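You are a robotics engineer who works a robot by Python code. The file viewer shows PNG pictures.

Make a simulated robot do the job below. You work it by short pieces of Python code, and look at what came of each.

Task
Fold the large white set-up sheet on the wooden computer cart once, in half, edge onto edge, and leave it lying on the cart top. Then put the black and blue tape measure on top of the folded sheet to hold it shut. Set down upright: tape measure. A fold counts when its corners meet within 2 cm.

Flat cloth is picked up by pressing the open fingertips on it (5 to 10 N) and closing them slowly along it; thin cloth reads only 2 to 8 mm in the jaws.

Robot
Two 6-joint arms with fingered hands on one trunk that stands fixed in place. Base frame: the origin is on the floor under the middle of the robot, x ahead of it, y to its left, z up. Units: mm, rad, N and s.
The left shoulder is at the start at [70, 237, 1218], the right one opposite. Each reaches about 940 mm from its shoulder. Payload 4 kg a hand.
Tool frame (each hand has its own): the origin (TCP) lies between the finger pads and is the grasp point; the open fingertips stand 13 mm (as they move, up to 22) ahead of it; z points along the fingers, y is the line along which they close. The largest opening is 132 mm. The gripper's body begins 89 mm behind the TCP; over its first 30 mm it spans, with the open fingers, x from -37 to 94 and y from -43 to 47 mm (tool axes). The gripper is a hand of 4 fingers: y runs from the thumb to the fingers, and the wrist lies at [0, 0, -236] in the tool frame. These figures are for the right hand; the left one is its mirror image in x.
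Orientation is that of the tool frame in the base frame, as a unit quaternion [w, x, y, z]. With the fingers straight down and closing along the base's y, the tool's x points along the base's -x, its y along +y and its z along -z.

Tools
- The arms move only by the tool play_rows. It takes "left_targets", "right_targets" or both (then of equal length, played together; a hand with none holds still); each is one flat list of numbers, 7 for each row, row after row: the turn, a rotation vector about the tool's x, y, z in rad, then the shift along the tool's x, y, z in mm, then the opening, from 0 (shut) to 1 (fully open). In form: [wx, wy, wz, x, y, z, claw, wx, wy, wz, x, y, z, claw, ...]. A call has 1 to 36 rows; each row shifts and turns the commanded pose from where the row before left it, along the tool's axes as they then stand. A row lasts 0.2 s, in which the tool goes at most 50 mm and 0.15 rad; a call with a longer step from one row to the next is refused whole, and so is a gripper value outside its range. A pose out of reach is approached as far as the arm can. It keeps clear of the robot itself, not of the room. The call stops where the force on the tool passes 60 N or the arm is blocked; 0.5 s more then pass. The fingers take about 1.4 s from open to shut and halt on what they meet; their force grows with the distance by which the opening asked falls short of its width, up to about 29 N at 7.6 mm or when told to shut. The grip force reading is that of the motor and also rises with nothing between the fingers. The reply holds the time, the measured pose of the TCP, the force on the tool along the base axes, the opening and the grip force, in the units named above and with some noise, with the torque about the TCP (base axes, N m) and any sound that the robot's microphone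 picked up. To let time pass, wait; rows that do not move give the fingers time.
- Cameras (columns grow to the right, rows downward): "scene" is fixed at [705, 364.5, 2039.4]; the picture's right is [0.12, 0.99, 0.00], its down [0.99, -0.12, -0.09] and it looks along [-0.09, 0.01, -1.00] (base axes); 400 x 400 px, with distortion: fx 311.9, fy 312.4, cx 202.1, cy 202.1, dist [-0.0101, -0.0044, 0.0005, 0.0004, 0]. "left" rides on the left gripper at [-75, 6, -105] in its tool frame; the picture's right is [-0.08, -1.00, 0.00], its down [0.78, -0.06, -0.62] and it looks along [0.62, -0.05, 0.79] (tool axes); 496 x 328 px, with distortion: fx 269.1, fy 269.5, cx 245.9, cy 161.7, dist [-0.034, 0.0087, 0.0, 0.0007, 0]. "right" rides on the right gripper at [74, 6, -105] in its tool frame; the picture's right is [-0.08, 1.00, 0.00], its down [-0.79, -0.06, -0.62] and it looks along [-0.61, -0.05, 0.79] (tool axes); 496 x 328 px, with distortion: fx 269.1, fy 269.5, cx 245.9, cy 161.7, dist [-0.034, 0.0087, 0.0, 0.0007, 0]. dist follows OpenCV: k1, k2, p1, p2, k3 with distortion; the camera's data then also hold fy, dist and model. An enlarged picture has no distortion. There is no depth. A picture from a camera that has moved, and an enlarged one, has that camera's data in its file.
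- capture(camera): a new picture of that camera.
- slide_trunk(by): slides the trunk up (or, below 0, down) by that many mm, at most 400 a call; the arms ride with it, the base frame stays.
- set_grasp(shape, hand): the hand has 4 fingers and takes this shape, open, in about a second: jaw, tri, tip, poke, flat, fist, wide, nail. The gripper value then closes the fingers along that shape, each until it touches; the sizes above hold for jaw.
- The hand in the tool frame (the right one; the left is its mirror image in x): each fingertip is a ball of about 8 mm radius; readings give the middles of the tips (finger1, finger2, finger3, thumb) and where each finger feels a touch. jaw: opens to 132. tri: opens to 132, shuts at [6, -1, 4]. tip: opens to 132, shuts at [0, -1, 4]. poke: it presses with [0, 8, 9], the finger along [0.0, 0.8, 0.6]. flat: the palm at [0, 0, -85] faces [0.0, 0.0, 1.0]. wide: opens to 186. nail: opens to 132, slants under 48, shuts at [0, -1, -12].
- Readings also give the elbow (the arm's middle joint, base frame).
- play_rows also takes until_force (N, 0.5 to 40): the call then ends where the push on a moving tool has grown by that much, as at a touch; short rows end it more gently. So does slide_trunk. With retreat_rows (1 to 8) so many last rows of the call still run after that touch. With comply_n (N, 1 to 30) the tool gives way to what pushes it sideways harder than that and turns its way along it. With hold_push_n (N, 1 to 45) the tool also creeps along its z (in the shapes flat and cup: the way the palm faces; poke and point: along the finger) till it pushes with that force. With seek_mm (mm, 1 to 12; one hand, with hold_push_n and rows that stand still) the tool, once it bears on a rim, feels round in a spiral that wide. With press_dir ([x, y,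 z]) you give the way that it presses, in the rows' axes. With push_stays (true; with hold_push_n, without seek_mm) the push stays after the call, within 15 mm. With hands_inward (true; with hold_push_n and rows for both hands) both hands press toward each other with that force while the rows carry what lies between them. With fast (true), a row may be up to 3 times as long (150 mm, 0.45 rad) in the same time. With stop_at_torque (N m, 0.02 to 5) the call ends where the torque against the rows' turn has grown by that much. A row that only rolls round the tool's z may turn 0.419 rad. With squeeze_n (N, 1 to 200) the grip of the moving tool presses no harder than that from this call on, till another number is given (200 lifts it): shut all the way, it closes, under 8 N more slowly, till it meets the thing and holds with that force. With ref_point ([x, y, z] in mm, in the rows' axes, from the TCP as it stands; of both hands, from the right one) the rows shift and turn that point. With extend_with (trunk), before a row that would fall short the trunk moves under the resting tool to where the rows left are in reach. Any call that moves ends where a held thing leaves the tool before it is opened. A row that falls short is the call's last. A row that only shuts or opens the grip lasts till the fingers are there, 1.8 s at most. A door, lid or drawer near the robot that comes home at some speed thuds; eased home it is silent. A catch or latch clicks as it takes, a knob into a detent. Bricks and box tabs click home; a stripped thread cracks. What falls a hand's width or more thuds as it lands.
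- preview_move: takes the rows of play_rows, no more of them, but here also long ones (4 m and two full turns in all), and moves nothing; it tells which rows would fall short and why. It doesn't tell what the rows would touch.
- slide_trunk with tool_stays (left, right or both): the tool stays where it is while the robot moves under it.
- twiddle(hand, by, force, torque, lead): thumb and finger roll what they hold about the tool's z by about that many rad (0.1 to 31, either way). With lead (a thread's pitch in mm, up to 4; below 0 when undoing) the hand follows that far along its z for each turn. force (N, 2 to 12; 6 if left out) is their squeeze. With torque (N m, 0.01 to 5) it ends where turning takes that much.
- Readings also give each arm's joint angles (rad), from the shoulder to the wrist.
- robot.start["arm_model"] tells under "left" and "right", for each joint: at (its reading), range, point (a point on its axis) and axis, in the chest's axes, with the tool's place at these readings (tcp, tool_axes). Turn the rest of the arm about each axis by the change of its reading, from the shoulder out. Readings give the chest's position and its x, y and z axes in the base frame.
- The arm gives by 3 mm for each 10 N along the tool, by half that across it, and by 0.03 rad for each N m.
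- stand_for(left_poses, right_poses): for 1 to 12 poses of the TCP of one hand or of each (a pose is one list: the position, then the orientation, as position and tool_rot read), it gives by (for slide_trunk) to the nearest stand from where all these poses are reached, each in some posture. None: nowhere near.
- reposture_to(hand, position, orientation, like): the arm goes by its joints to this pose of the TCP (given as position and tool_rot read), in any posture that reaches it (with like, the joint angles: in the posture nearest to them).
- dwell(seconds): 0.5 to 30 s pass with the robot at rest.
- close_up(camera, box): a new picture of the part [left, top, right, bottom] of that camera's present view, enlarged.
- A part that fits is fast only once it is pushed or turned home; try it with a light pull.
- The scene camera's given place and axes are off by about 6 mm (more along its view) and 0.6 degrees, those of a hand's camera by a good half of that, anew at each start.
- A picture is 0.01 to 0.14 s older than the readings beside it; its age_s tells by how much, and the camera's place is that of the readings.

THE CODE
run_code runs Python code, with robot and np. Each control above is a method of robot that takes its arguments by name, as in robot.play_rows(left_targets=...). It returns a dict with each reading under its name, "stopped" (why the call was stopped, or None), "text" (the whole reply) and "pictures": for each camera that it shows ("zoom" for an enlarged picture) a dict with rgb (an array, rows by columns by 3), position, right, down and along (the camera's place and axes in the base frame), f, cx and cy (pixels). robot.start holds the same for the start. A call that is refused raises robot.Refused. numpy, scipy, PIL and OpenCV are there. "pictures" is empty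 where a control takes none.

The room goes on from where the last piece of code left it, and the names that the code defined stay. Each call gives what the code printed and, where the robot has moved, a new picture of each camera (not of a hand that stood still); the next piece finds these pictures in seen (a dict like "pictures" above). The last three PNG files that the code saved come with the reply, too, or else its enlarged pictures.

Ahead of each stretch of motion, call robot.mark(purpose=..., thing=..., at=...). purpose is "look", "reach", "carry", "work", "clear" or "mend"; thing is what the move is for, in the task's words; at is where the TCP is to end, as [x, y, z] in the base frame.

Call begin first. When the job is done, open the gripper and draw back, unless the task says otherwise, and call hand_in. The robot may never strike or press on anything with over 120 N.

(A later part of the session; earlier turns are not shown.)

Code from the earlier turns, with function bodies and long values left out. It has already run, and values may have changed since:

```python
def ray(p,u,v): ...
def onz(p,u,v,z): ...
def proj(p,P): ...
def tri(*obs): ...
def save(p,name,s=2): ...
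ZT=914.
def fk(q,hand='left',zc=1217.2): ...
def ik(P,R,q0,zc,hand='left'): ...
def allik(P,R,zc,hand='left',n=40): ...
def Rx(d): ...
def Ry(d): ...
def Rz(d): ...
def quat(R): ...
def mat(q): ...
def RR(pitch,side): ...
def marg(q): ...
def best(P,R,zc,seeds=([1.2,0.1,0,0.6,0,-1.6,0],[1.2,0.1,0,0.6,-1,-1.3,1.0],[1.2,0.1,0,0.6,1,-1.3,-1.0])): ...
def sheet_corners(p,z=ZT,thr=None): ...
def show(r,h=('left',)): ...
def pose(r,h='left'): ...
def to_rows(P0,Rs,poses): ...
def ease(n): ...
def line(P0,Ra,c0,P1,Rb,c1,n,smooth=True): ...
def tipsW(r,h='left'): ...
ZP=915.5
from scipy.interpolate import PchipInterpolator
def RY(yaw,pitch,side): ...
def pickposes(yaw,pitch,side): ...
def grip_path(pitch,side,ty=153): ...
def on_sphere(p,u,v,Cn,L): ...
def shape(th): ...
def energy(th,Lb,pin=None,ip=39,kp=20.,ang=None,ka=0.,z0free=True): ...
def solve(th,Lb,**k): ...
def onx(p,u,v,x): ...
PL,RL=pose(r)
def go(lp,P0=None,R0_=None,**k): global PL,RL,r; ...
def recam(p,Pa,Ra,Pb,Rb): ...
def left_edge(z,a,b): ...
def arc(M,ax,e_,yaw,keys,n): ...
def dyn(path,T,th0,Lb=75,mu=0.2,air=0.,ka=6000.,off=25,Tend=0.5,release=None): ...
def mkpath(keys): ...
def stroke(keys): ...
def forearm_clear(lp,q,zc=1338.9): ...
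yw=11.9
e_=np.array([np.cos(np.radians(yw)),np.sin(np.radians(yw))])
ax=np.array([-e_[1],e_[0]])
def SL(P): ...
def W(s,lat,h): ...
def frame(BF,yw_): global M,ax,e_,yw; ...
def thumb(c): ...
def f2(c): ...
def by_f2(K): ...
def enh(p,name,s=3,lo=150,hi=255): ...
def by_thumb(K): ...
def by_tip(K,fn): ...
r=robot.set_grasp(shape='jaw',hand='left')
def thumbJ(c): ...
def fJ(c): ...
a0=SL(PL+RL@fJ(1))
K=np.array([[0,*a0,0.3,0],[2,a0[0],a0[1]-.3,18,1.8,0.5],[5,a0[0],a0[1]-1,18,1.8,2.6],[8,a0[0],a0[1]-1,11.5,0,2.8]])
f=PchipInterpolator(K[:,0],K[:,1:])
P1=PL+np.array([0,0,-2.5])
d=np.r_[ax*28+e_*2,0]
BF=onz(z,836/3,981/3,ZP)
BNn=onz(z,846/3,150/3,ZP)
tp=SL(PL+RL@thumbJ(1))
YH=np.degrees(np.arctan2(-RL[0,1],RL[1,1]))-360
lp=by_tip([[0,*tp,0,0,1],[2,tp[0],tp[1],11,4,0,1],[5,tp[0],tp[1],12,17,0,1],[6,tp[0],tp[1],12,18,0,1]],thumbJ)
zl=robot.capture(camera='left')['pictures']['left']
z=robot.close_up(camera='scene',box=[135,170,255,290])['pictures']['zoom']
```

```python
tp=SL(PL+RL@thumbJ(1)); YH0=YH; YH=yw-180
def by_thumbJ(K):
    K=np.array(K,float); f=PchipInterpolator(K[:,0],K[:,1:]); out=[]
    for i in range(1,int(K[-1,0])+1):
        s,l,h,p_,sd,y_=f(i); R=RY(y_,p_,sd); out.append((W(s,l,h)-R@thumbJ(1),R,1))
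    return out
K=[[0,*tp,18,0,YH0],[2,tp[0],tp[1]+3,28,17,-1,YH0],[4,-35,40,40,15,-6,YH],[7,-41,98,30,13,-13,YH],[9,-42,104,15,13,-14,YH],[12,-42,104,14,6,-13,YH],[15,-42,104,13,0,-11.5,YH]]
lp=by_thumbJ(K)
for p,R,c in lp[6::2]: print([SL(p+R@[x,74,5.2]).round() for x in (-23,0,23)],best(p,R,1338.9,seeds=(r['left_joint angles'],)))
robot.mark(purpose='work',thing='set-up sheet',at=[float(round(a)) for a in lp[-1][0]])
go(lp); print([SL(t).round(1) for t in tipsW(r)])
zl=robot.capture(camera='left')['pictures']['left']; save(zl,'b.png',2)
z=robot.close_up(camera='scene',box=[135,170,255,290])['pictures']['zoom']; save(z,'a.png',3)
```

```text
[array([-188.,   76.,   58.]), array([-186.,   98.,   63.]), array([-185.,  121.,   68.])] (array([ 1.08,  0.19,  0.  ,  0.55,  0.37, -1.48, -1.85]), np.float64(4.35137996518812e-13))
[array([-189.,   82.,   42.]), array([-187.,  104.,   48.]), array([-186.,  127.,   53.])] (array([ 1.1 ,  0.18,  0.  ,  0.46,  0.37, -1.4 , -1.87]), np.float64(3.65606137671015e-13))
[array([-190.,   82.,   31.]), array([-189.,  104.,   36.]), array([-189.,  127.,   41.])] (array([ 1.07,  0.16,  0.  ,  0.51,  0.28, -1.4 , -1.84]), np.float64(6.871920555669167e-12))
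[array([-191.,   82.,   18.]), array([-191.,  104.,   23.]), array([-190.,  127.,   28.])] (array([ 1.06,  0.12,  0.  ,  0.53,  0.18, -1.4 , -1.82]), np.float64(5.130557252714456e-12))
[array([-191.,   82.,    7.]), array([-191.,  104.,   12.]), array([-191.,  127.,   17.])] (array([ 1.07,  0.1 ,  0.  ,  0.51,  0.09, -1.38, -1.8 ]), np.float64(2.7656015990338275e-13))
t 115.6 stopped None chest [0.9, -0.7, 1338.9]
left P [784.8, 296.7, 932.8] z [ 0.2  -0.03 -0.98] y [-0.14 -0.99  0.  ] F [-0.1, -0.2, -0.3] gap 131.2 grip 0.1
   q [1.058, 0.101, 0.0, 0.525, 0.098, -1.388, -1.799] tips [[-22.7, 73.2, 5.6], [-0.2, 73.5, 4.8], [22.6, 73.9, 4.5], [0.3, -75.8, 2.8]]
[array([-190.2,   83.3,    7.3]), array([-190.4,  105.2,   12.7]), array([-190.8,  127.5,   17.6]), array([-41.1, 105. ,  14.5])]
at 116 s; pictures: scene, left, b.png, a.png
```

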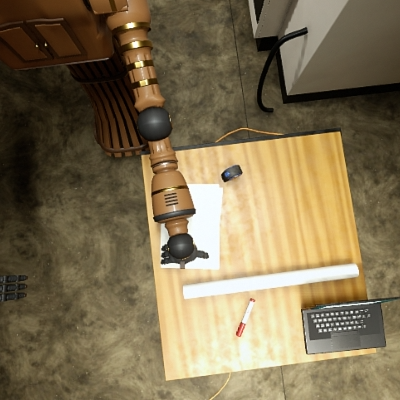

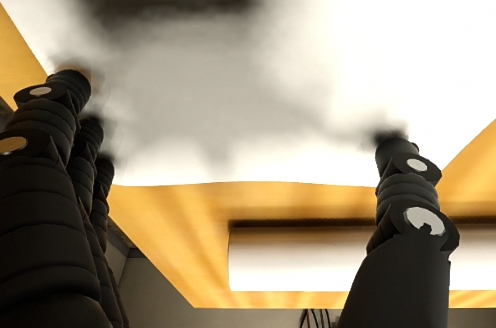

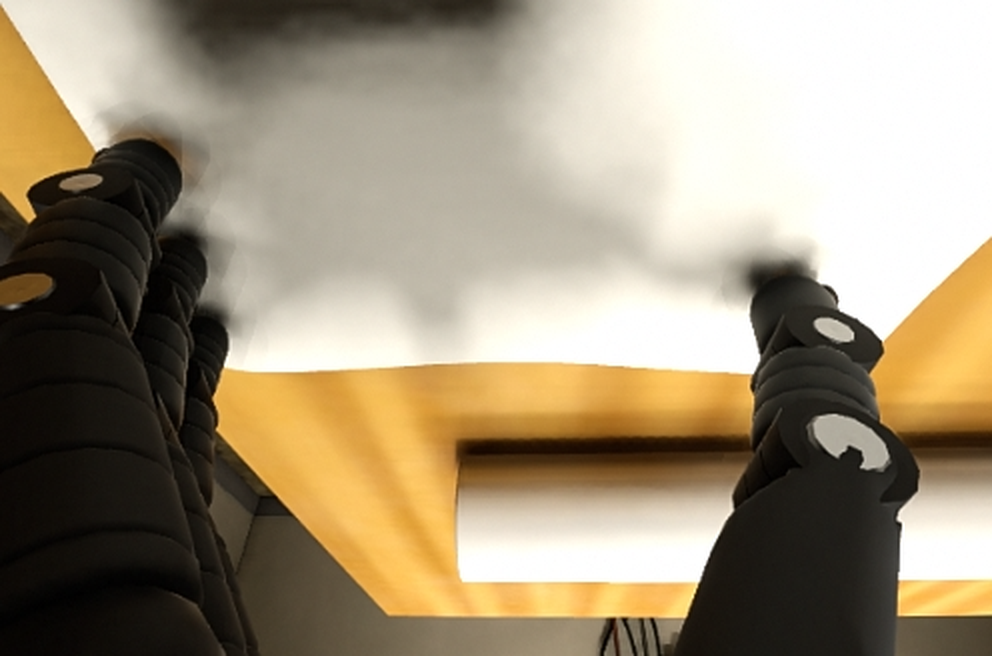

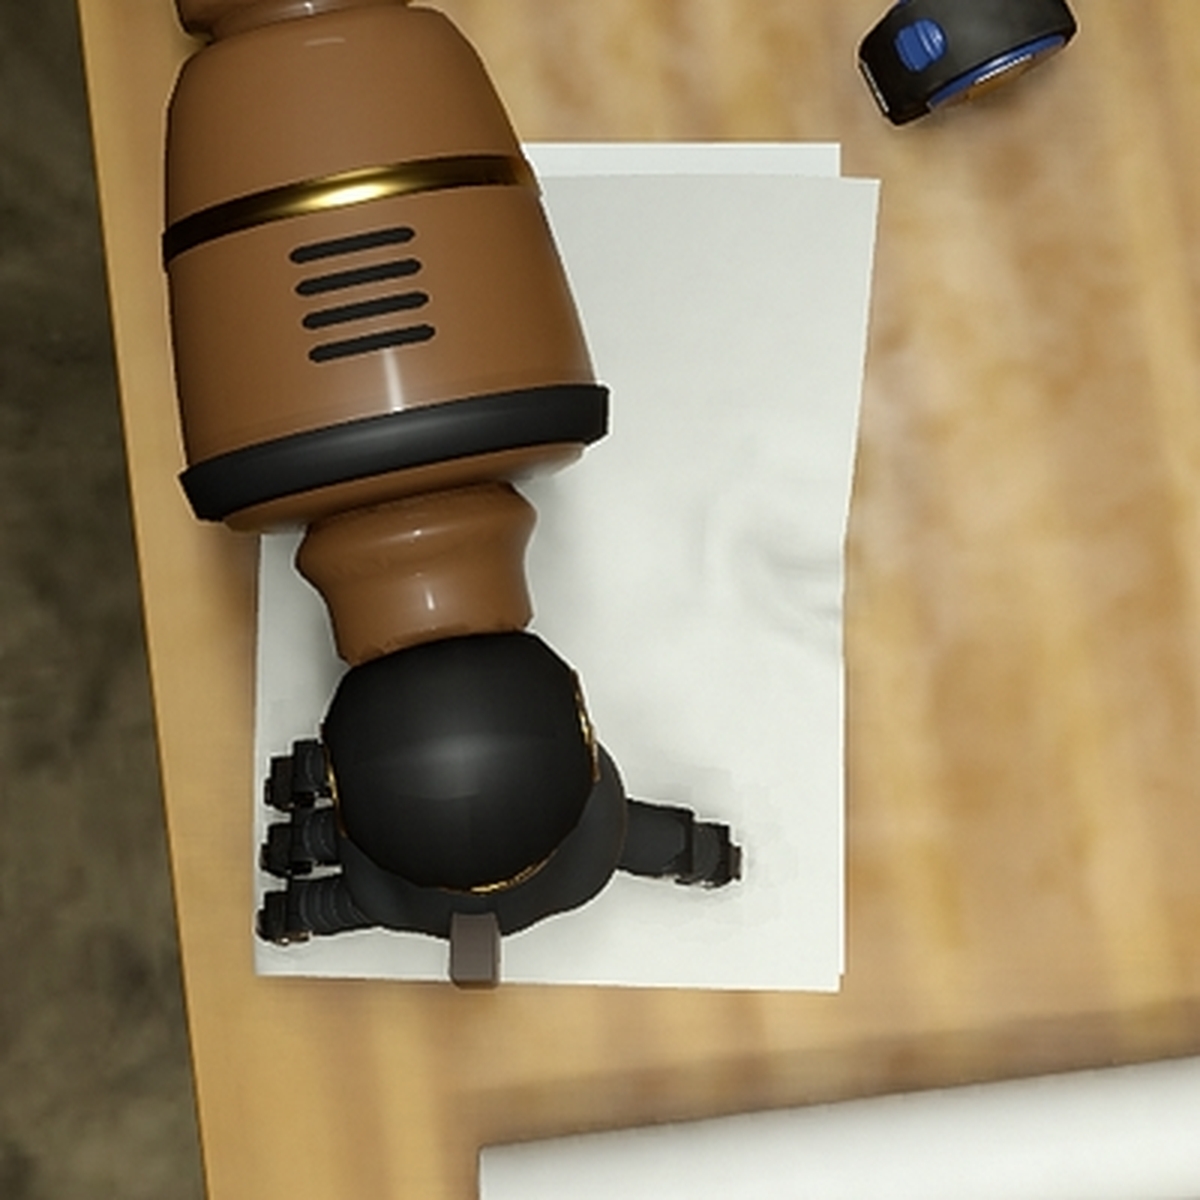

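```python
BF=onz(z,845/3,974/3,ZP); BNn=onz(z,840/3,143/3,ZP); frame(BF,np.degrees(np.arctan2(*(BF-BNn)[1::-1]))); print(BF,BNn,yw)
def by_fJ(K):
    K=np.array(K,float); f=PchipInterpolator(K[:,0],K[:,1:]); out=[]
    for i in range(1,int(K[-1,0])+1):
        s,l,h,p_,sd,y_=f(i); R=RY(y_,p_,sd); out.append((W(s,l,h)-R@fJ(1),R,1))
    return out
a0=SL(PL+RL@fJ(1)); print(a0); YH0=YH; YH=yw-180
K=[[0,*a0,0,-11.5,YH0],[2,a0[0]+1,a0[1]-2,32,2,-11.5,YH0],[5,-180,45,70,7,-9,YH],[8,-174,-55,82,9,-5,YH],[11,-172,-105,70,8,-3,YH],[13,-174,-107,52,4,-3,YH],[16,-184,-107,26,-3,-2,YH],[19,-190,-107,10.5,-7,-1,YH]]
lp=by_fJ(K); q=r['left_joint angles']
for p,R,c in lp[1::2]+lp[-1:]:
    q,e=ik(p,R,q,1338.9); print(SL(p+R@thumbJ(1)).round(),q,round(e,1))
robot.mark(purpose='work',thing='set-up sheet',at=[float(round(a)) for a in lp[-1][0]])
print(robot.preview_move(left_targets=to_rows(PL,RL,lp))['text'].split('\n')[0])
```

```text
[842.8  409.85 915.5 ] [546.79 445.91 915.5 ] -6.945618594118538
[-193.38  103.21   12.02]
[-43. 104.  28.] [ 1.06  0.12  0.    0.57  0.14 -1.44 -1.81] 0.0
[-36.  70.  46.] [ 0.95  0.17  0.    0.84  0.23 -1.65 -1.78] 0.0
[-30.  13.  56.] [ 0.8   0.23  0.    1.14  0.35 -1.85 -1.73] 0.0
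[-27. -55.  60.] [ 0.64  0.32  0.    1.42  0.48 -2.01 -1.65] 0.0
[-25. -96.  55.] [ 0.52  0.39  0.    1.58  0.59 -2.01 -1.59] 10.2
[ -24. -106.   46.] [ 0.48  0.38  0.    1.62  0.54 -2.01 -1.6 ] 9.8
[ -28. -107.   40.] [ 0.46  0.32  0.    1.64  0.38 -2.01 -1.64] 9.6
[ -35. -107.   35.] [ 0.44  0.24  0.    1.65  0.2  -2.01 -1.69] 10.2
[ -40. -107.   31.] [ 0.44  0.19  0.    1.64  0.08 -2.01 -1.73] 8.8
[ -42. -107.   30.] [ 0.44  0.17  0.    1.63  0.04 -2.01 -1.74] 8.2
left hand would fall short: row 9, 10 (row 9: joint 5 at its end (1 is at the shoulder); short by 17.0 mm and 0.017 rad; the last pose is in reach with the trunk moved by 50.0 mm; with extend_with the robot looks for a place from which the rows are in reach)
at 116 s; pictures: scene
```

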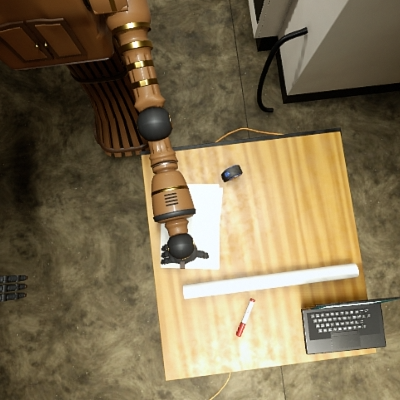

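```python
r=robot.slide_trunk(by=80); show(r); ZC=r['chest position'][2]
PL=PL+np.array([0,0,80.]); print(PL,pose(r)[0])
a0=SL(PL+RL@fJ(1)); print(a0)
z=robot.close_up(camera='scene',box=[135,170,255,290])['pictures']['zoom']; save(z,'a.png',3)
K=[[0,*a0,0,-11.5,YH0],[2,a0[0]+2,a0[1]-20,92,2,-10.5,YH0],[4,-182,15,90,6,-7,YH],[7,-174,-80,82,9,-3,YH],[9,-172,-105,68,8,-2,YH],[11,-174,-107,52,4,-1,YH],[14,-184,-107,26,-3,0,YH],[17,-190,-107,10.5,-7,0,YH]]
lp=by_fJ(K)
go(lp); print([SL(t).round(1) for t in tipsW(r)])
zl=robot.capture(camera='left')['pictures']['left']; save(zl,'b.png',2)
z=robot.close_up(camera='scene',box=[135,170,255,290])['pictures']['zoom']; save(z,'c.png',3)
```

```text
t 117.3 stopped None chest [-0.7, 0.6, 1415.4]
left P [785.6, 295.6, 1012.1] z [ 0.2  -0.03 -0.98] y [-0.14 -0.99  0.  ] F [-0.4, -0.1, 0.5] gap 131.2 grip 0.0
   q [1.051, 0.101, 0.0, 0.546, 0.099, -1.4, -1.798] tips [[-22.7, 73.2, 5.6], [-0.2, 73.5, 4.8], [22.6, 73.9, 4.5], [0.3, -75.8, 2.8]]
[ 783.7   296.79 1012.62] [ 785.6  295.6 1012.1]
[-193.38  103.21   92.02]
t 121.1 stopped None chest [-1.2, 0.4, 1415.4]
left P [575.5, 322.5, 941.9] z [ 0.01  0.12 -0.99] y [-0.12 -0.99 -0.12] F [-0.3, -0.4, 0.4] gap 131.2 grip 0.0
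   q [0.4, 0.14, 0.0, 1.478, 0.01, -1.862, -1.744] tips [[-22.7, 73.2, 5.6], [-0.2, 73.5, 4.8], [22.6, 73.9, 4.5], [0.3, -75.8, 2.8]]
[array([-191. , -129.1,   12.1]), array([-191.4, -106.6,   12.8]), array([-191.9,  -83.8,   13. ]), array([ -43.4, -105.9,   32.7])]
at 122 s; pictures: scene, right, left, a.png, b.png, c.png
```

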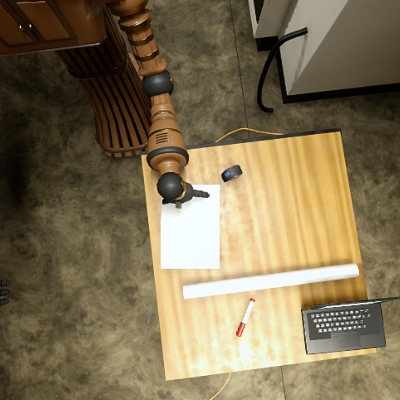

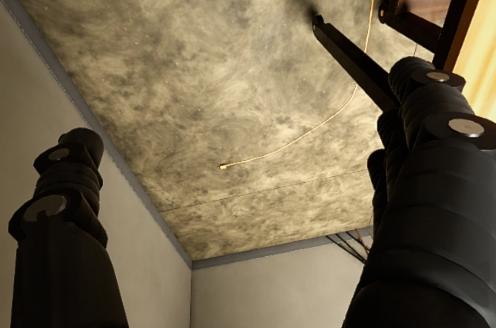

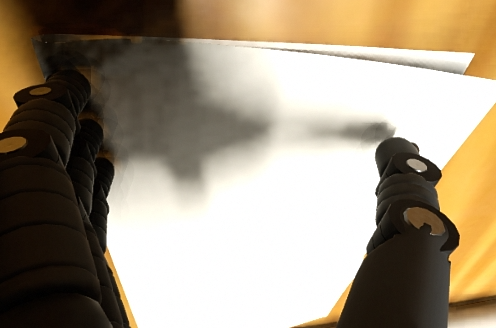

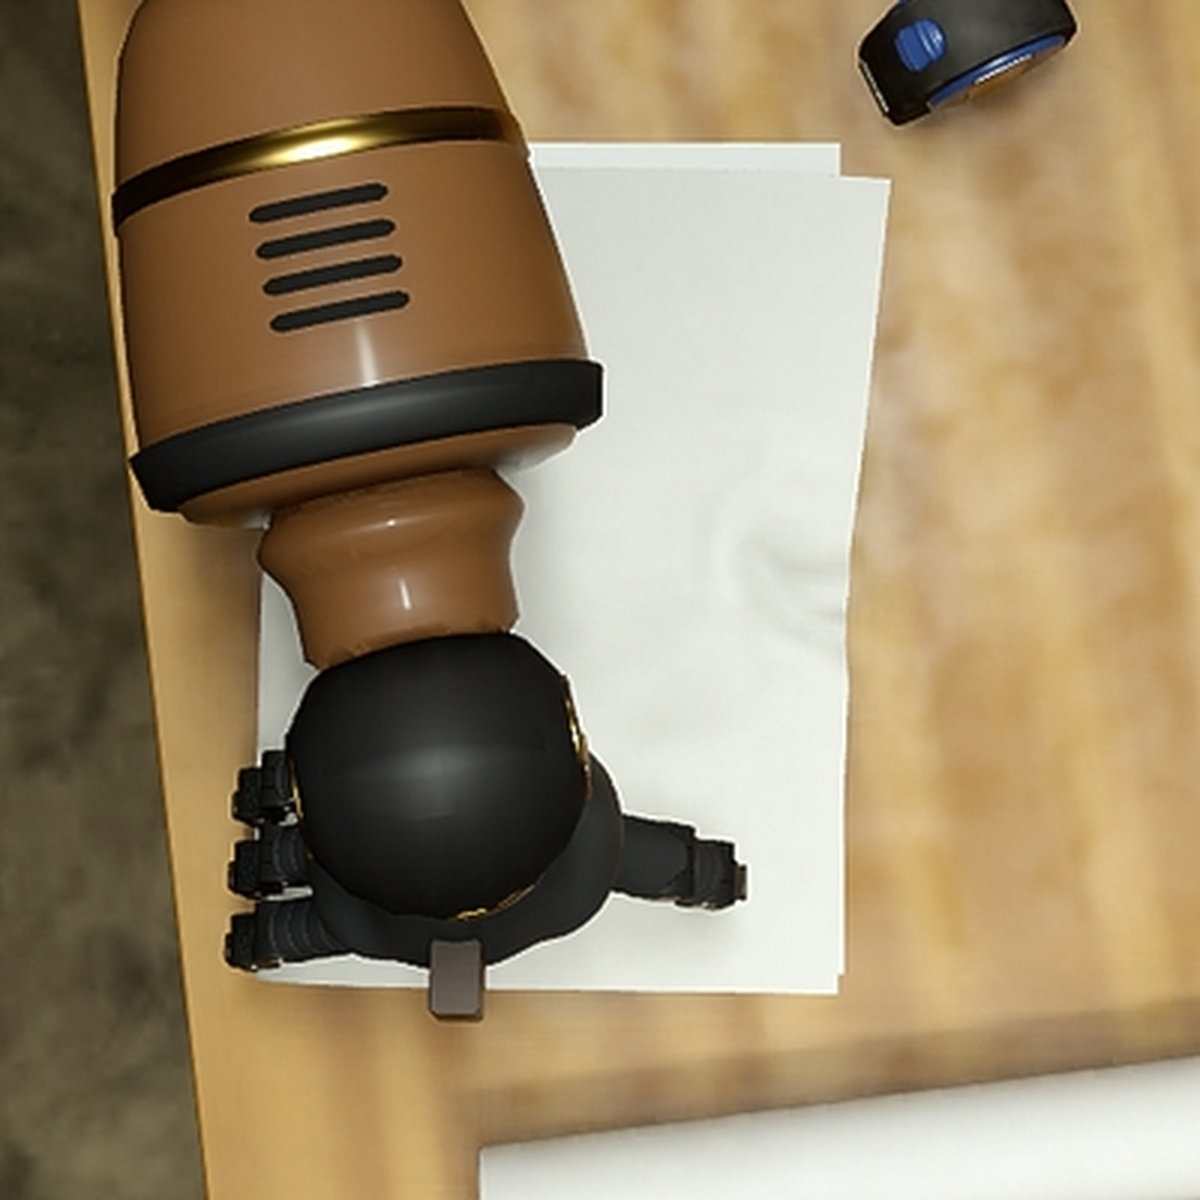

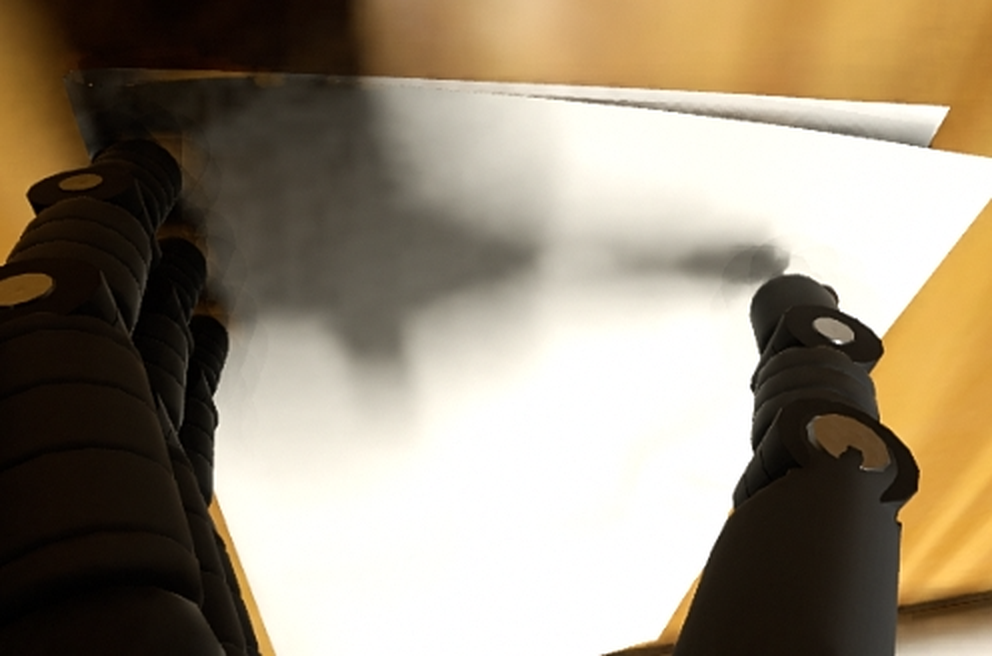

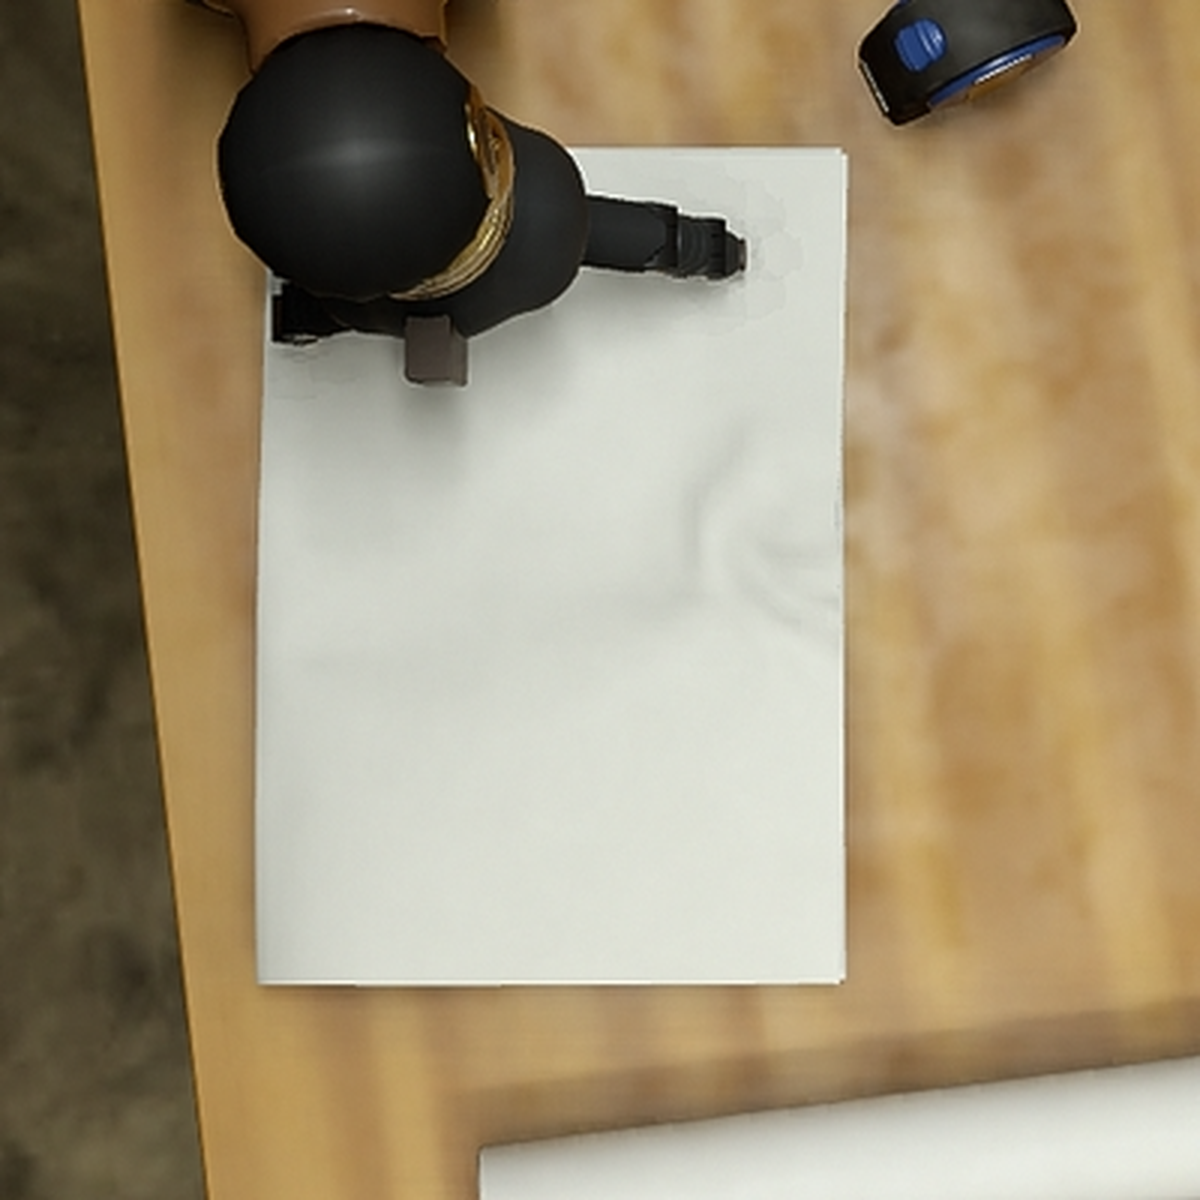

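```python
BF=onz(z,845/3,979/3,ZP); BNn=onz(z,840/3,148/3,ZP); frame(BF,np.degrees(np.arctan2(*(BF-BNn)[1::-1]))); print(BF,BNn,yw)
print('bottom near by cam',SL(onz(zl,949/2,107/2,ZP)),'fold end',SL(onz(zl,66/2,72/2,ZP)))
for h in (3,8,13,18,24): print(h,'top near corner cam',SL(onz(zl,1004/2,159/2,ZP+h)).round(1),'scene',SL(onz(z,847/3,154/3,ZP+h)).round(1),'| edge',SL(onz(zl,885/2,333/2,ZP+h)).round(),SL(onz(zl,660/2,640/2,ZP+h)).round())
zc=robot.close_up(camera='left',box=[330,200,496,327])['pictures']['zoom']; save(zc,'a.png',2)
```

```text
[844.54 409.63 915.5 ] [548.62 445.68 915.5 ] -6.945568740630224
bottom near by cam [   1.21 -153.11    0.  ] fold end [-207.92 -151.49    0.  ]
3 top near corner cam [  24.6 -141.2    3. ] scene [   2.4 -147.     3. ] | edge [ 23. -79.   3.] [ 12. 168.   3.]
8 top near corner cam [  18.1 -142.9    8. ] scene [   2.1 -146.2    8. ] | edge [ 17. -84.   8.] [  6. 154.   8.]
13 top near corner cam [  11.6 -144.7   13. ] scene [   1.8 -145.5   13. ] | edge [ 10. -88.  13.] [ -0. 140.  13.]
18 top near corner cam [   5.1 -146.4   18. ] scene [   1.5 -144.8   18. ] | edge [  4. -92.  18.] [ -6. 126.  18.]
24 top near corner cam [  -2.7 -148.4   24. ] scene [   1.2 -143.9   24. ] | edge [ -4. -97.  24.] [-14. 109.  24.]
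at 122 s; pictures: a.png
```

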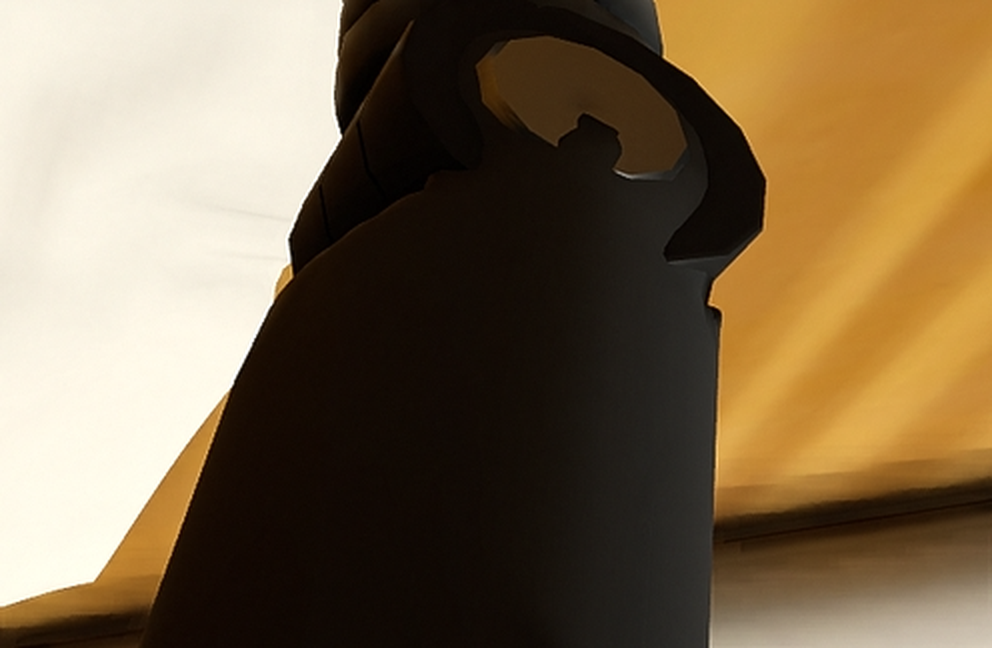

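```python
zt=robot.close_up(camera='scene',box=[214,156,250,192])['pictures']['zoom']; save(zt,'a.png',3)
```

```text
at 122 s; pictures: a.png
```

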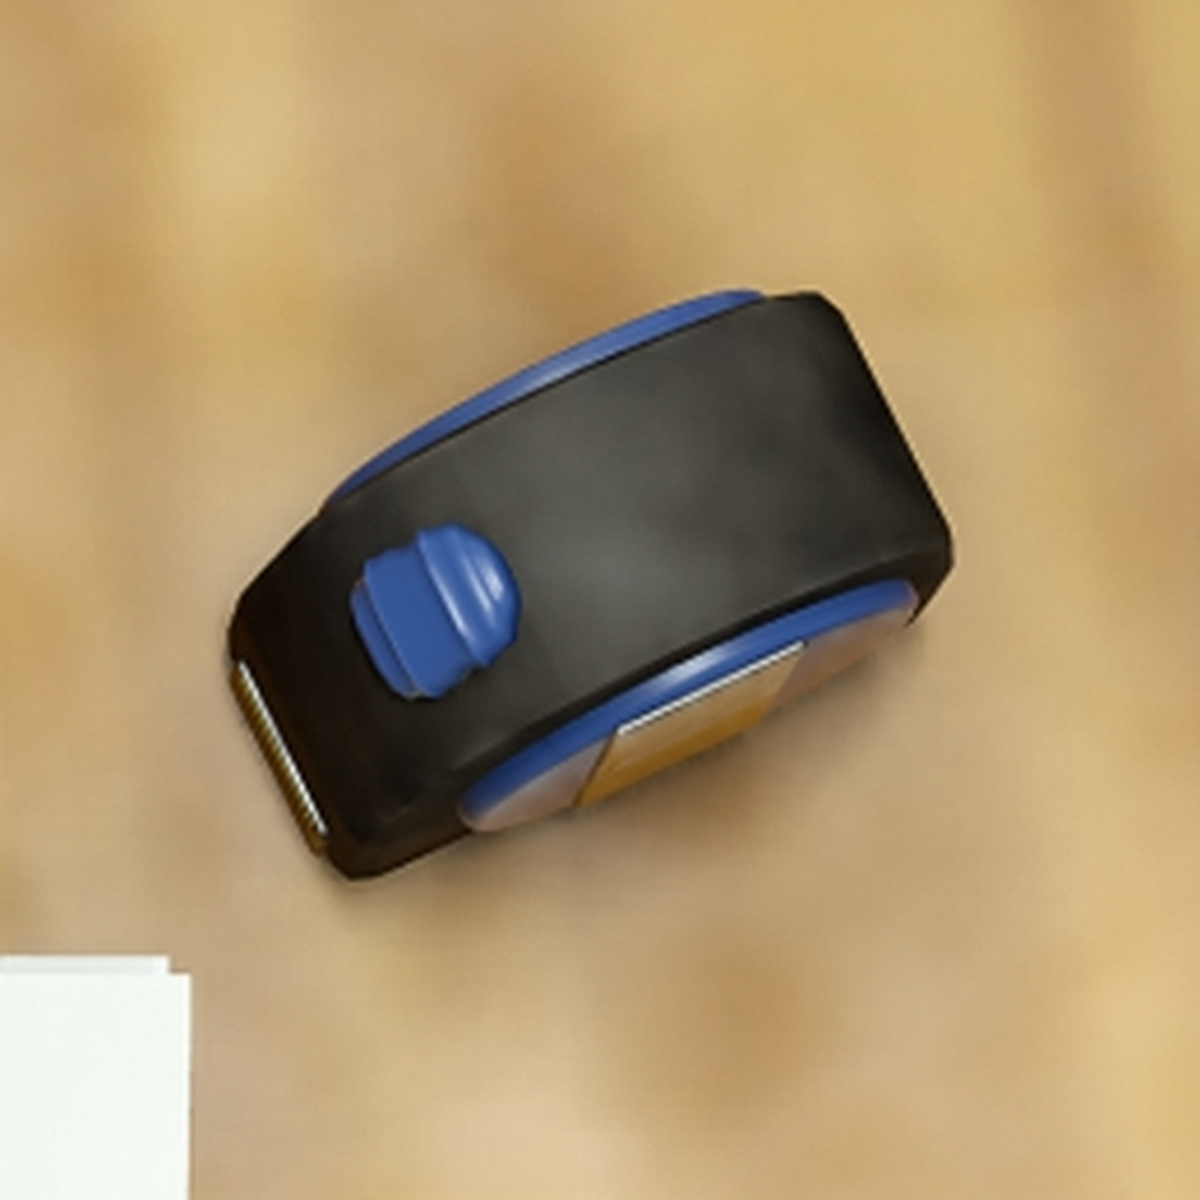

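```python
g=lambda u,v,h: onz(zt,u/3,v/3,ZT+h)
c1,c2=g(618,731,63),g(803,644,63); print('clip top',c1,c2,np.degrees(np.arctan2(*(c2-c1)[1::-1])))
d1,d2=g(462,815,36),g(918,598,36); print('disc',d1,d2,np.linalg.norm(d2-d1),np.degrees(np.arctan2(*(d2-d1)[1::-1])))
n1=g(545,356,63); print('near disc top',n1, 'rear',g(826,296,36),g(952,535,36))
az=np.degrees(np.arctan2(*(c2-c1)[1::-1])); ul=np.array([np.cos(np.radians(az)),np.sin(np.radians(az))]); un=np.array([ul[1],-ul[0]])
cm=(c1+c2)[:2]/2; th_=(cm-n1[:2])@un; print('thickness',th_)
TC=cm-un*th_/2; print('centre',TC,'yaw',az-180)
YT=az-180; RT=RY(YT,0,0); HG=40
PT=np.r_[TC,ZT+HG+5]-np.r_[un,0]*0
def spline_path(keys,n):
    K=np.array(keys,float); f=PchipInterpolator(K[:,0],K[:,1:]); out=[]
    for i in range(1,n+1):
        x,y,z_,yw_,p_,c=f(i); out.append((np.array([x,y,z_]),RY(yw_,p_,0),float(c)))
    return out
K=[[0,*PL,YH,-7,1],[2,PL[0],PL[1]+1,PL[2]+22,YH+3,-6,1],[5,PL[0]-4,PL[1]+22,1005,YH+24,-4,.9],[10,548,425,1032,YH+64,-1,.7],[15,TC[0]+1,TC[1]-6,1026,YT-9,0,.62],[18,TC[0],TC[1],1008,YT,0,.62]]
lp=spline_path(K,18)
rows=np.array(to_rows(PL,RL,lp)).reshape(-1,7); print(np.linalg.norm(rows[:,:3],axis=1).max(),np.linalg.norm(rows[:,3:6],axis=1).max())
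print([ (p+R@thumbJ(c)).round() for p,R,c in lp[::2]])
print(robot.preview_move(left_targets=to_rows(PL,RL,lp+line(lp[-1][0],RT,.62,PT,RT,.62,5)))['text'].split('\n')[0])
```

```text
clip top [539.61 490.54 977.  ] [532.92 510.73 977.  ] 108.33238898812421
disc [542.31 476.16 950.  ] [525.13 527.22 950.  ] 53.87263486960556 108.59303931571198
near disc top [499.68 488.17 977.  ] rear [491.68 521.84 950.  ] [518.86 531.71 950.  ]
thickness 38.651010018231844
centre [517.92 494.56] yaw -71.66761101187579
0.17075158721444553 19.324104531944517
[array([583., 399., 955.]), array([573., 403., 980.]), array([ 551.,  412., 1006.]), array([ 530.,  427., 1019.]), array([ 510.,  447., 1028.]), array([ 492.,  462., 1028.]), array([ 476.,  475., 1026.]), array([ 469.,  480., 1022.]), array([ 470.,  479., 1011.])]
left hand would fall short: row 5, 6, 7, 8, 9, 10, 11 (row 5: joint 5 at its end (1 is at the shoulder); short by 11.0 mm and 0.105 rad; another posture of the arm reaches the last pose; with extend_with the robot looks for a place from which the rows are in reach)
at 122 s; pictures: scene
```

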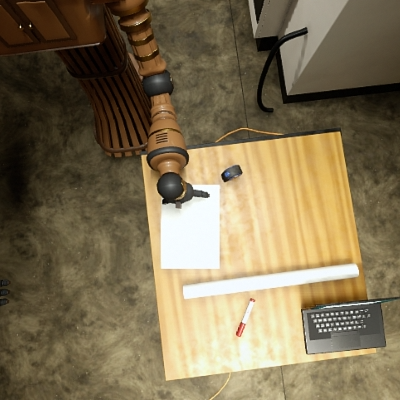

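```python
def lean(a,az=25): return Rz(az)@Ry(-a)@Rz(-az)
def spline_path(keys,n):
    K=np.array(keys,float); f=PchipInterpolator(K[:,0],K[:,1:]); out=[]
    for i in range(1,n+1):
        x,y,z_,yw_,p_,ln,c=f(i); out.append((np.array([x,y,z_]),lean(ln)@RY(yw_,p_,0),float(c)))
    return out
K=[[0,*PL,YH,-7,0,1],[2,PL[0],PL[1]+1,PL[2]+20,YH+3,-6,3,1],[6,PL[0]-2,PL[1]+28,1002,YH+24,-4,11,.9],[12,552,430,1022,YH+66,-1,12,.7],[17,TC[0]+3,TC[1]-6,1016,YT-10,0,8,.62],[21,TC[0],TC[1],997,YT,0,3,.62]]
lp=spline_path(K,21)
rows=np.array(to_rows(PL,RL,lp)).reshape(-1,7); print(np.linalg.norm(rows[:,:3],axis=1).max())
q=r['left_joint angles']
for p,R,c in lp[1::2]+lp[-1:]+[(PT,RT,.62),(PT+[0,0,20],RT,.62),(PT+[0,0,35],RT,.62)]:
    q,e=ik(p,R,q,1415.4); print((p+R@thumbJ(c)).round(),(p+R@fJ(c)).round(),q,round(e,1))
print(robot.preview_move(left_targets=to_rows(PL,RL,lp+line(lp[-1][0],lp[-1][1],.62,PT,RT,.62,5)))['text'].split('\n')[0])
```

```text
0.15983171551122613
[580. 400. 966.] [571. 253. 945.] [ 0.39  0.15  0.    1.55  0.02 -1.88 -1.68] 0.0
[568. 407. 989.] [582. 265. 969.] [ 0.37  0.18  0.    1.65  0.03 -1.9  -1.53] 0.0
[ 553.  418. 1004.] [594. 289. 991.] [ 0.36  0.24  0.    1.7   0.09 -1.9  -1.3 ] 0.0
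[ 537.  431. 1010.] [ 601.  321. 1005.] [ 0.35  0.32  0.    1.72  0.2  -1.91 -1.05] 0.0
[ 520.  446. 1013.] [ 602.  362. 1016.] [ 0.33  0.43  0.    1.73  0.33 -1.89 -0.77] 0.0
[ 506.  459. 1012.] [ 599.  402. 1022.] [ 0.3   0.54  0.    1.74  0.46 -1.85 -0.49] 0.0
[ 489.  471. 1009.] [ 589.  446. 1023.] [ 0.26  0.65  0.    1.73  0.58 -1.8  -0.16] 0.0
[ 475.  481. 1006.] [ 574.  486. 1020.] [ 0.22  0.74  0.    1.71  0.68 -1.76  0.13] 0.0
[ 471.  481. 1003.] [ 568.  501. 1014.] [ 0.23  0.75  0.    1.67  0.71 -1.77  0.26] 0.0
[471. 479. 995.] [ 565.  509. 1002.] [ 0.25  0.73  0.    1.61  0.7  -1.79  0.33] 0.0
[470. 479. 990.] [565. 510. 994.] [ 0.27  0.71  0.    1.58  0.69 -1.8   0.32] 0.0
[470. 479. 955.] [564. 510. 954.] [ 0.29  0.65  0.    1.47  0.64 -1.77  0.26] 0.0
[470. 479. 975.] [564. 510. 974.] [ 0.3   0.67  0.    1.5   0.66 -1.81  0.28] 0.0
[470. 479. 990.] [564. 510. 989.] [ 0.31  0.69  0.    1.53  0.68 -1.84  0.29] 0.0
every row is in reach
at 122 s; pictures: scene
```

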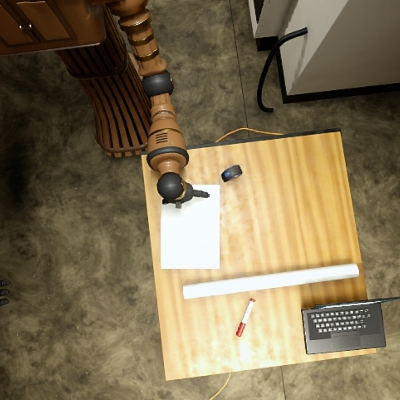

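```python
K=[[0,*PL,YH,-7,0,1],[2,PL[0],PL[1]+1,PL[2]+20,YH+3,-6,3,1],[6,PL[0]-2,PL[1]+26,1002,YH+22,-4,10,.9],[13,552,430,1024,YH+66,-1,11,.7],[19,TC[0]+3,TC[1]-6,1016,YT-8,0,5,.62],[23,TC[0],TC[1],1000,YT,0,0,.62]]
lp=spline_path(K,23)
rows=np.array(to_rows(PL,RL,lp)).reshape(-1,7); print(np.linalg.norm(rows[:,:3],axis=1).max())
robot.mark(purpose='reach',thing='tape measure',at=[float(round(a)) for a in PT])
go(lp); print(tipsW(r))
zl=robot.capture(camera='left')['pictures']['left']; save(zl,'b.png',2)
z=robot.close_up(camera='scene',box=[135,170,255,290])['pictures']['zoom']; save(z,'a.png',3)
print([(proj(zl,p)*2).round() for p in (np.r_[TC,ZT+72],c1,c2,n1,np.r_[TC-ul*36,ZT+5])],[(proj(zl,t)*2).round() for t in tipsW(r)])
```

```text
0.1425055656320195
t 126.7 stopped None chest [-1.2, 0.7, 1415.4]
left P [518.6, 494.4, 999.4] z [-0. -0. -1.] y [ 0.95  0.32 -0.  ] F [-0.1, -0.2, -0.1] gap 82.6 grip 0.1
   q [0.311, 0.695, 0.0, 1.536, 0.688, -1.855, 0.297] tips [[-23.5, 49.0, 4.5], [0.0, 48.9, 5.0], [22.8, 48.6, 5.1], [0.2, -51.0, 3.3]]
[[572.51 487.55 994.85]
 [565.   509.82 994.32]
 [557.52 531.36 994.19]
 [470.14 478.49 996.18]]
[array([491., 275.]), array([420., 217.]), array([420., 285.]), array([561., 261.]), array([499.,  66.])] [array([271., 191.]), array([289., 280.]), array([303., 350.]), array([692., 309.])]
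at 127 s; pictures: scene, left, b.png, a.png
```

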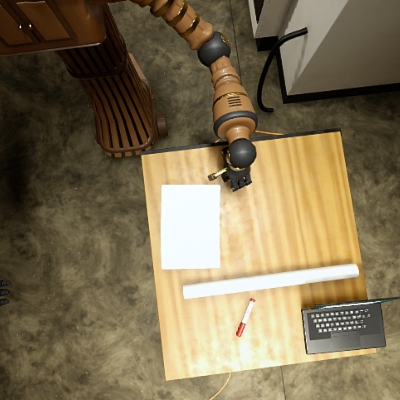

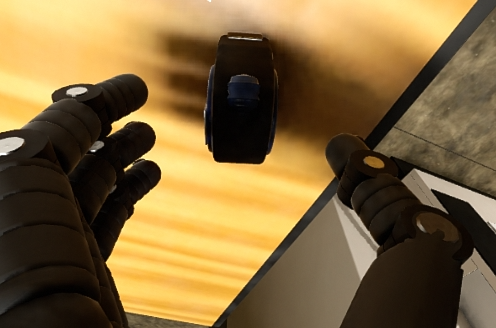

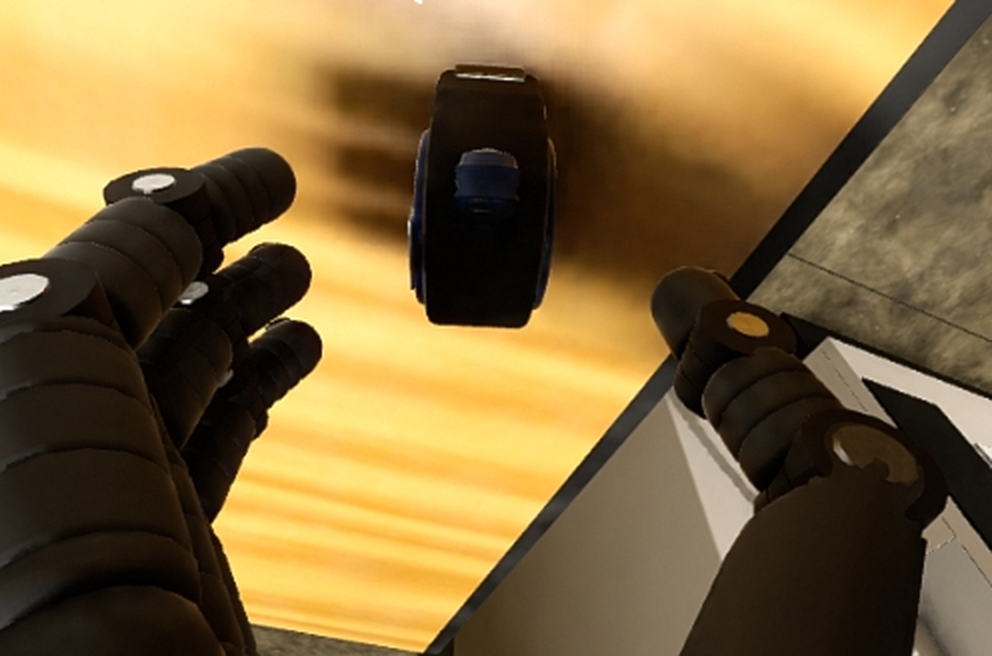

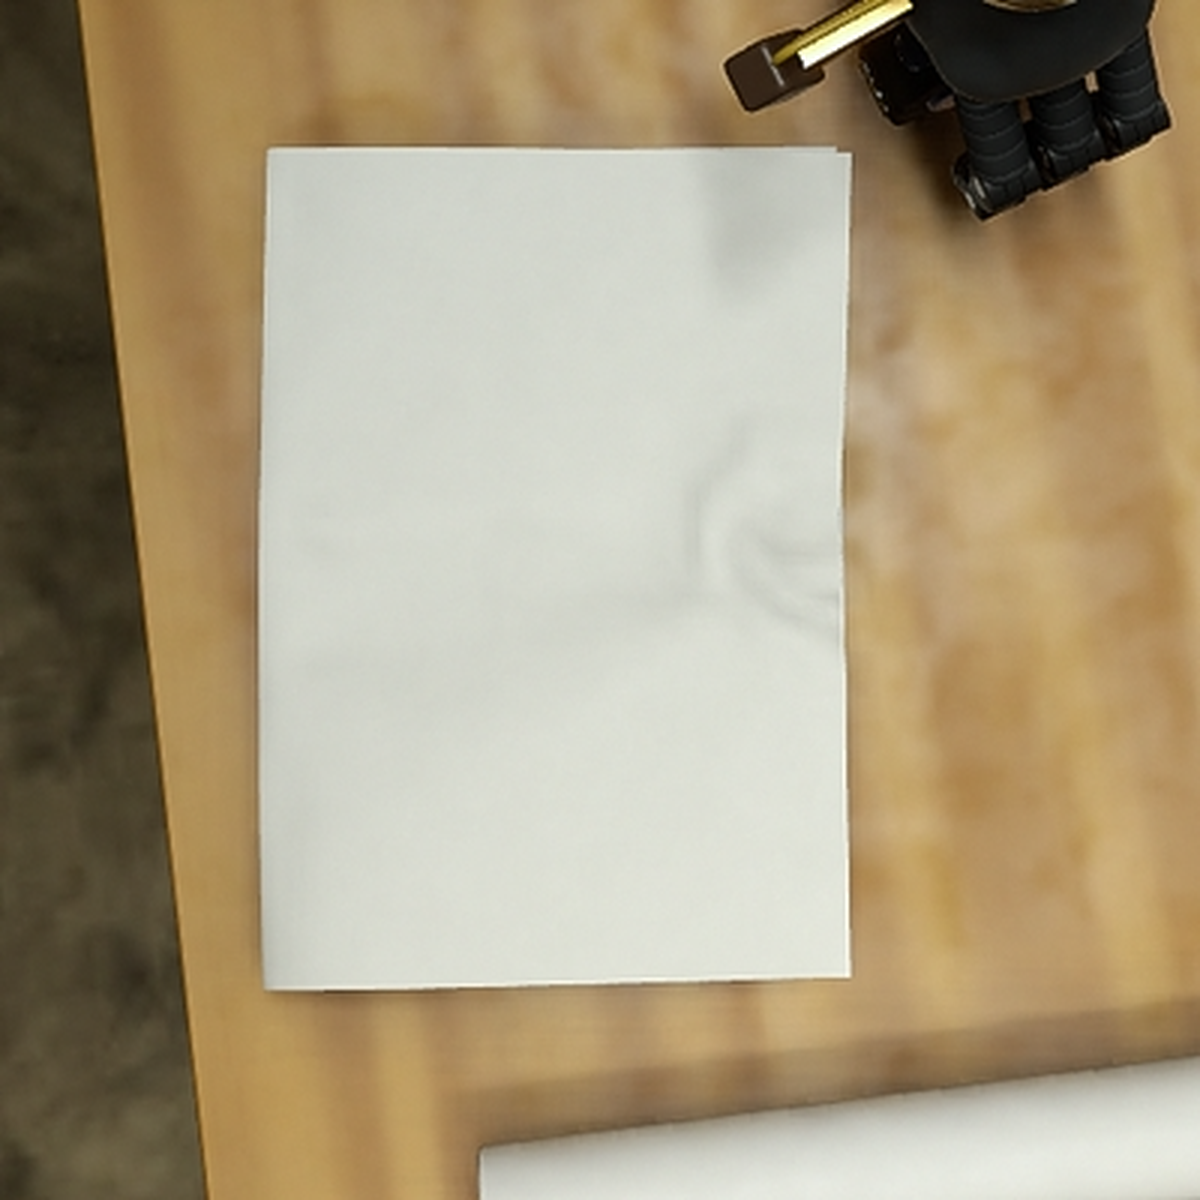

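```python
PG=np.r_[TC,ZT+42]
lp=line(PL,RL,.62,PG,RT,.5,5)+[(PG,RT,c) for c in (.4,.32,.26)]+[(PG,RT,0)]*3
go(lp,squeeze_n=14); print(tipsW(r)); print([l for l in r['text'].split('\n') if 'touch' in l or 'feel' in l or 'sound' in l])
zl=robot.capture(camera='left')['pictures']['left']; save(zl,'b.png',2)
```

```text
t 131.4 stopped None chest [-1.0, 0.8, 1415.4]
left P [518.9, 494.3, 955.1] z [ 0.  0. -1.] y [0.95 0.31 0.  ] F [-0.1, 0.3, 0.8] gap 31.1 grip 14.2
   q [0.284, 0.648, 0.0, 1.461, 0.63, -1.765, 0.25] tips [[-23.3, 23.7, 5.3], [-0.2, 22.4, 4.8], [22.9, 22.6, 5.0], [0.0, -22.0, 1.9]]
[[548.7  479.58 949.8 ]
 [540.24 501.12 950.3 ]
 [533.2  523.12 950.1 ]
 [498.   487.42 953.2 ]]
['left_touch: [[-23.3, 17.8, 5.2], [0.2, 16.9, 5.2], [22.9, 17.7, 4.9], [-0.2, -14.2, 2.0]]']
at 131 s; pictures: scene, left, b.png
```

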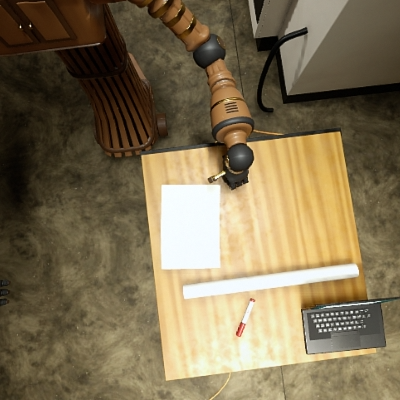

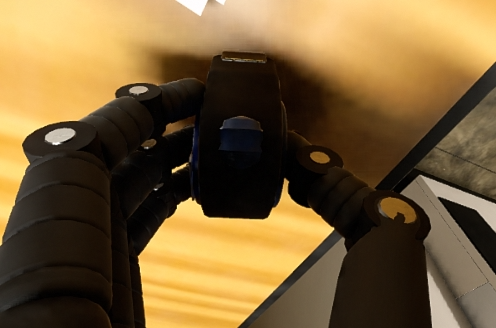

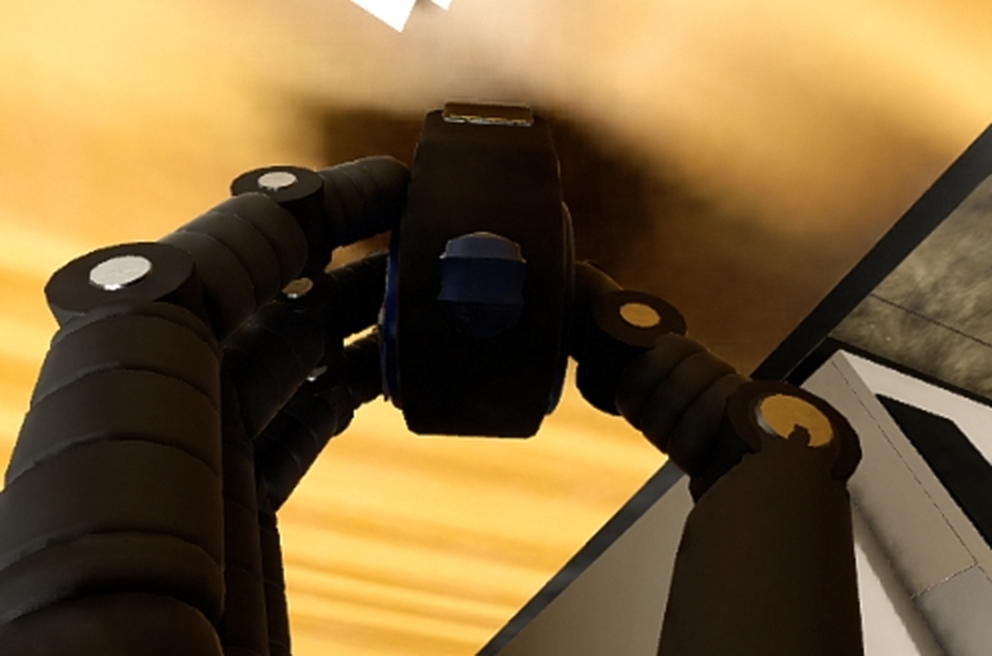

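```python
BNn=onz(z,836/3,148/3,ZP); print(BNn,SL(BNn),'top corners',SL(onz(z,851/3,154/3,ZP+15)),SL(onz(z,851/3,978/3,ZP+10)))
print('near corner heights',[(h,SL(onz(zl,402/2,32/2,ZP+h)).round()) for h in (8,14,20)],SL(onz(zl,446/2,10/2,ZP)).round())
PP=W(-37,-4,0); PP[2]=956+28
K=[[0,*PL,YT,0,0,0],[3,PL[0]+1,PL[1]-1,990,YT+1,0,0,0],[6,PL[0]+30,PL[1]-20,1012,YT+14,0,0,0],[11,PP[0]-45,PP[1]+28,1012,yw-14,0,0,0],[14,PP[0]-3,PP[1]+2,998,yw-1,0,0,0],[16,*PP,yw,0,0,0]]
lp=spline_path(K,16)
rows=np.array(to_rows(PL,RL,lp)).reshape(-1,7); print(np.linalg.norm(rows[:,:3],axis=1).max())
robot.mark(purpose='carry',thing='tape measure',at=[float(round(PP[0])),float(round(PP[1])),958.])
go(lp); print(tipsW(r))
zl=robot.capture(camera='left')['pictures']['left']; save(zl,'b.png',2)
```

```text
[548.44 444.23 915.5 ] [  -1.46 -149.61    0.  ] top corners [   3.11 -145.23   15.  ] [  1.57 146.97  10.  ]
near corner heights [(8, array([  10., -141.,    8.])), (14, array([   8., -141.,   14.])), (20, array([   7., -142.,   20.]))] [   2. -148.    0.]
0.14500958251708587
t 135.1 stopped None chest [-0.4, 0.8, 1415.4]
left P [688.6, 390.3, 982.9] z [-0. -0. -1.] y [ 0.13  0.99 -0.  ] F [0.0, 0.4, -2.0] gap 30.9 grip 13.8
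   q [0.852, 0.253, 0.0, 0.822, 0.169, -1.691, 1.272] tips [[-23.3, 23.7, 5.3], [-0.2, 22.4, 4.8], [22.9, 22.6, 5.0], [0.0, -22.0, 1.9]]
[[714.68 410.86 977.46]
 [691.6  412.48 978.01]
 [668.71 415.58 977.85]
 [685.83 368.47 981.09]]
at 135 s; pictures: scene, left, b.png
```

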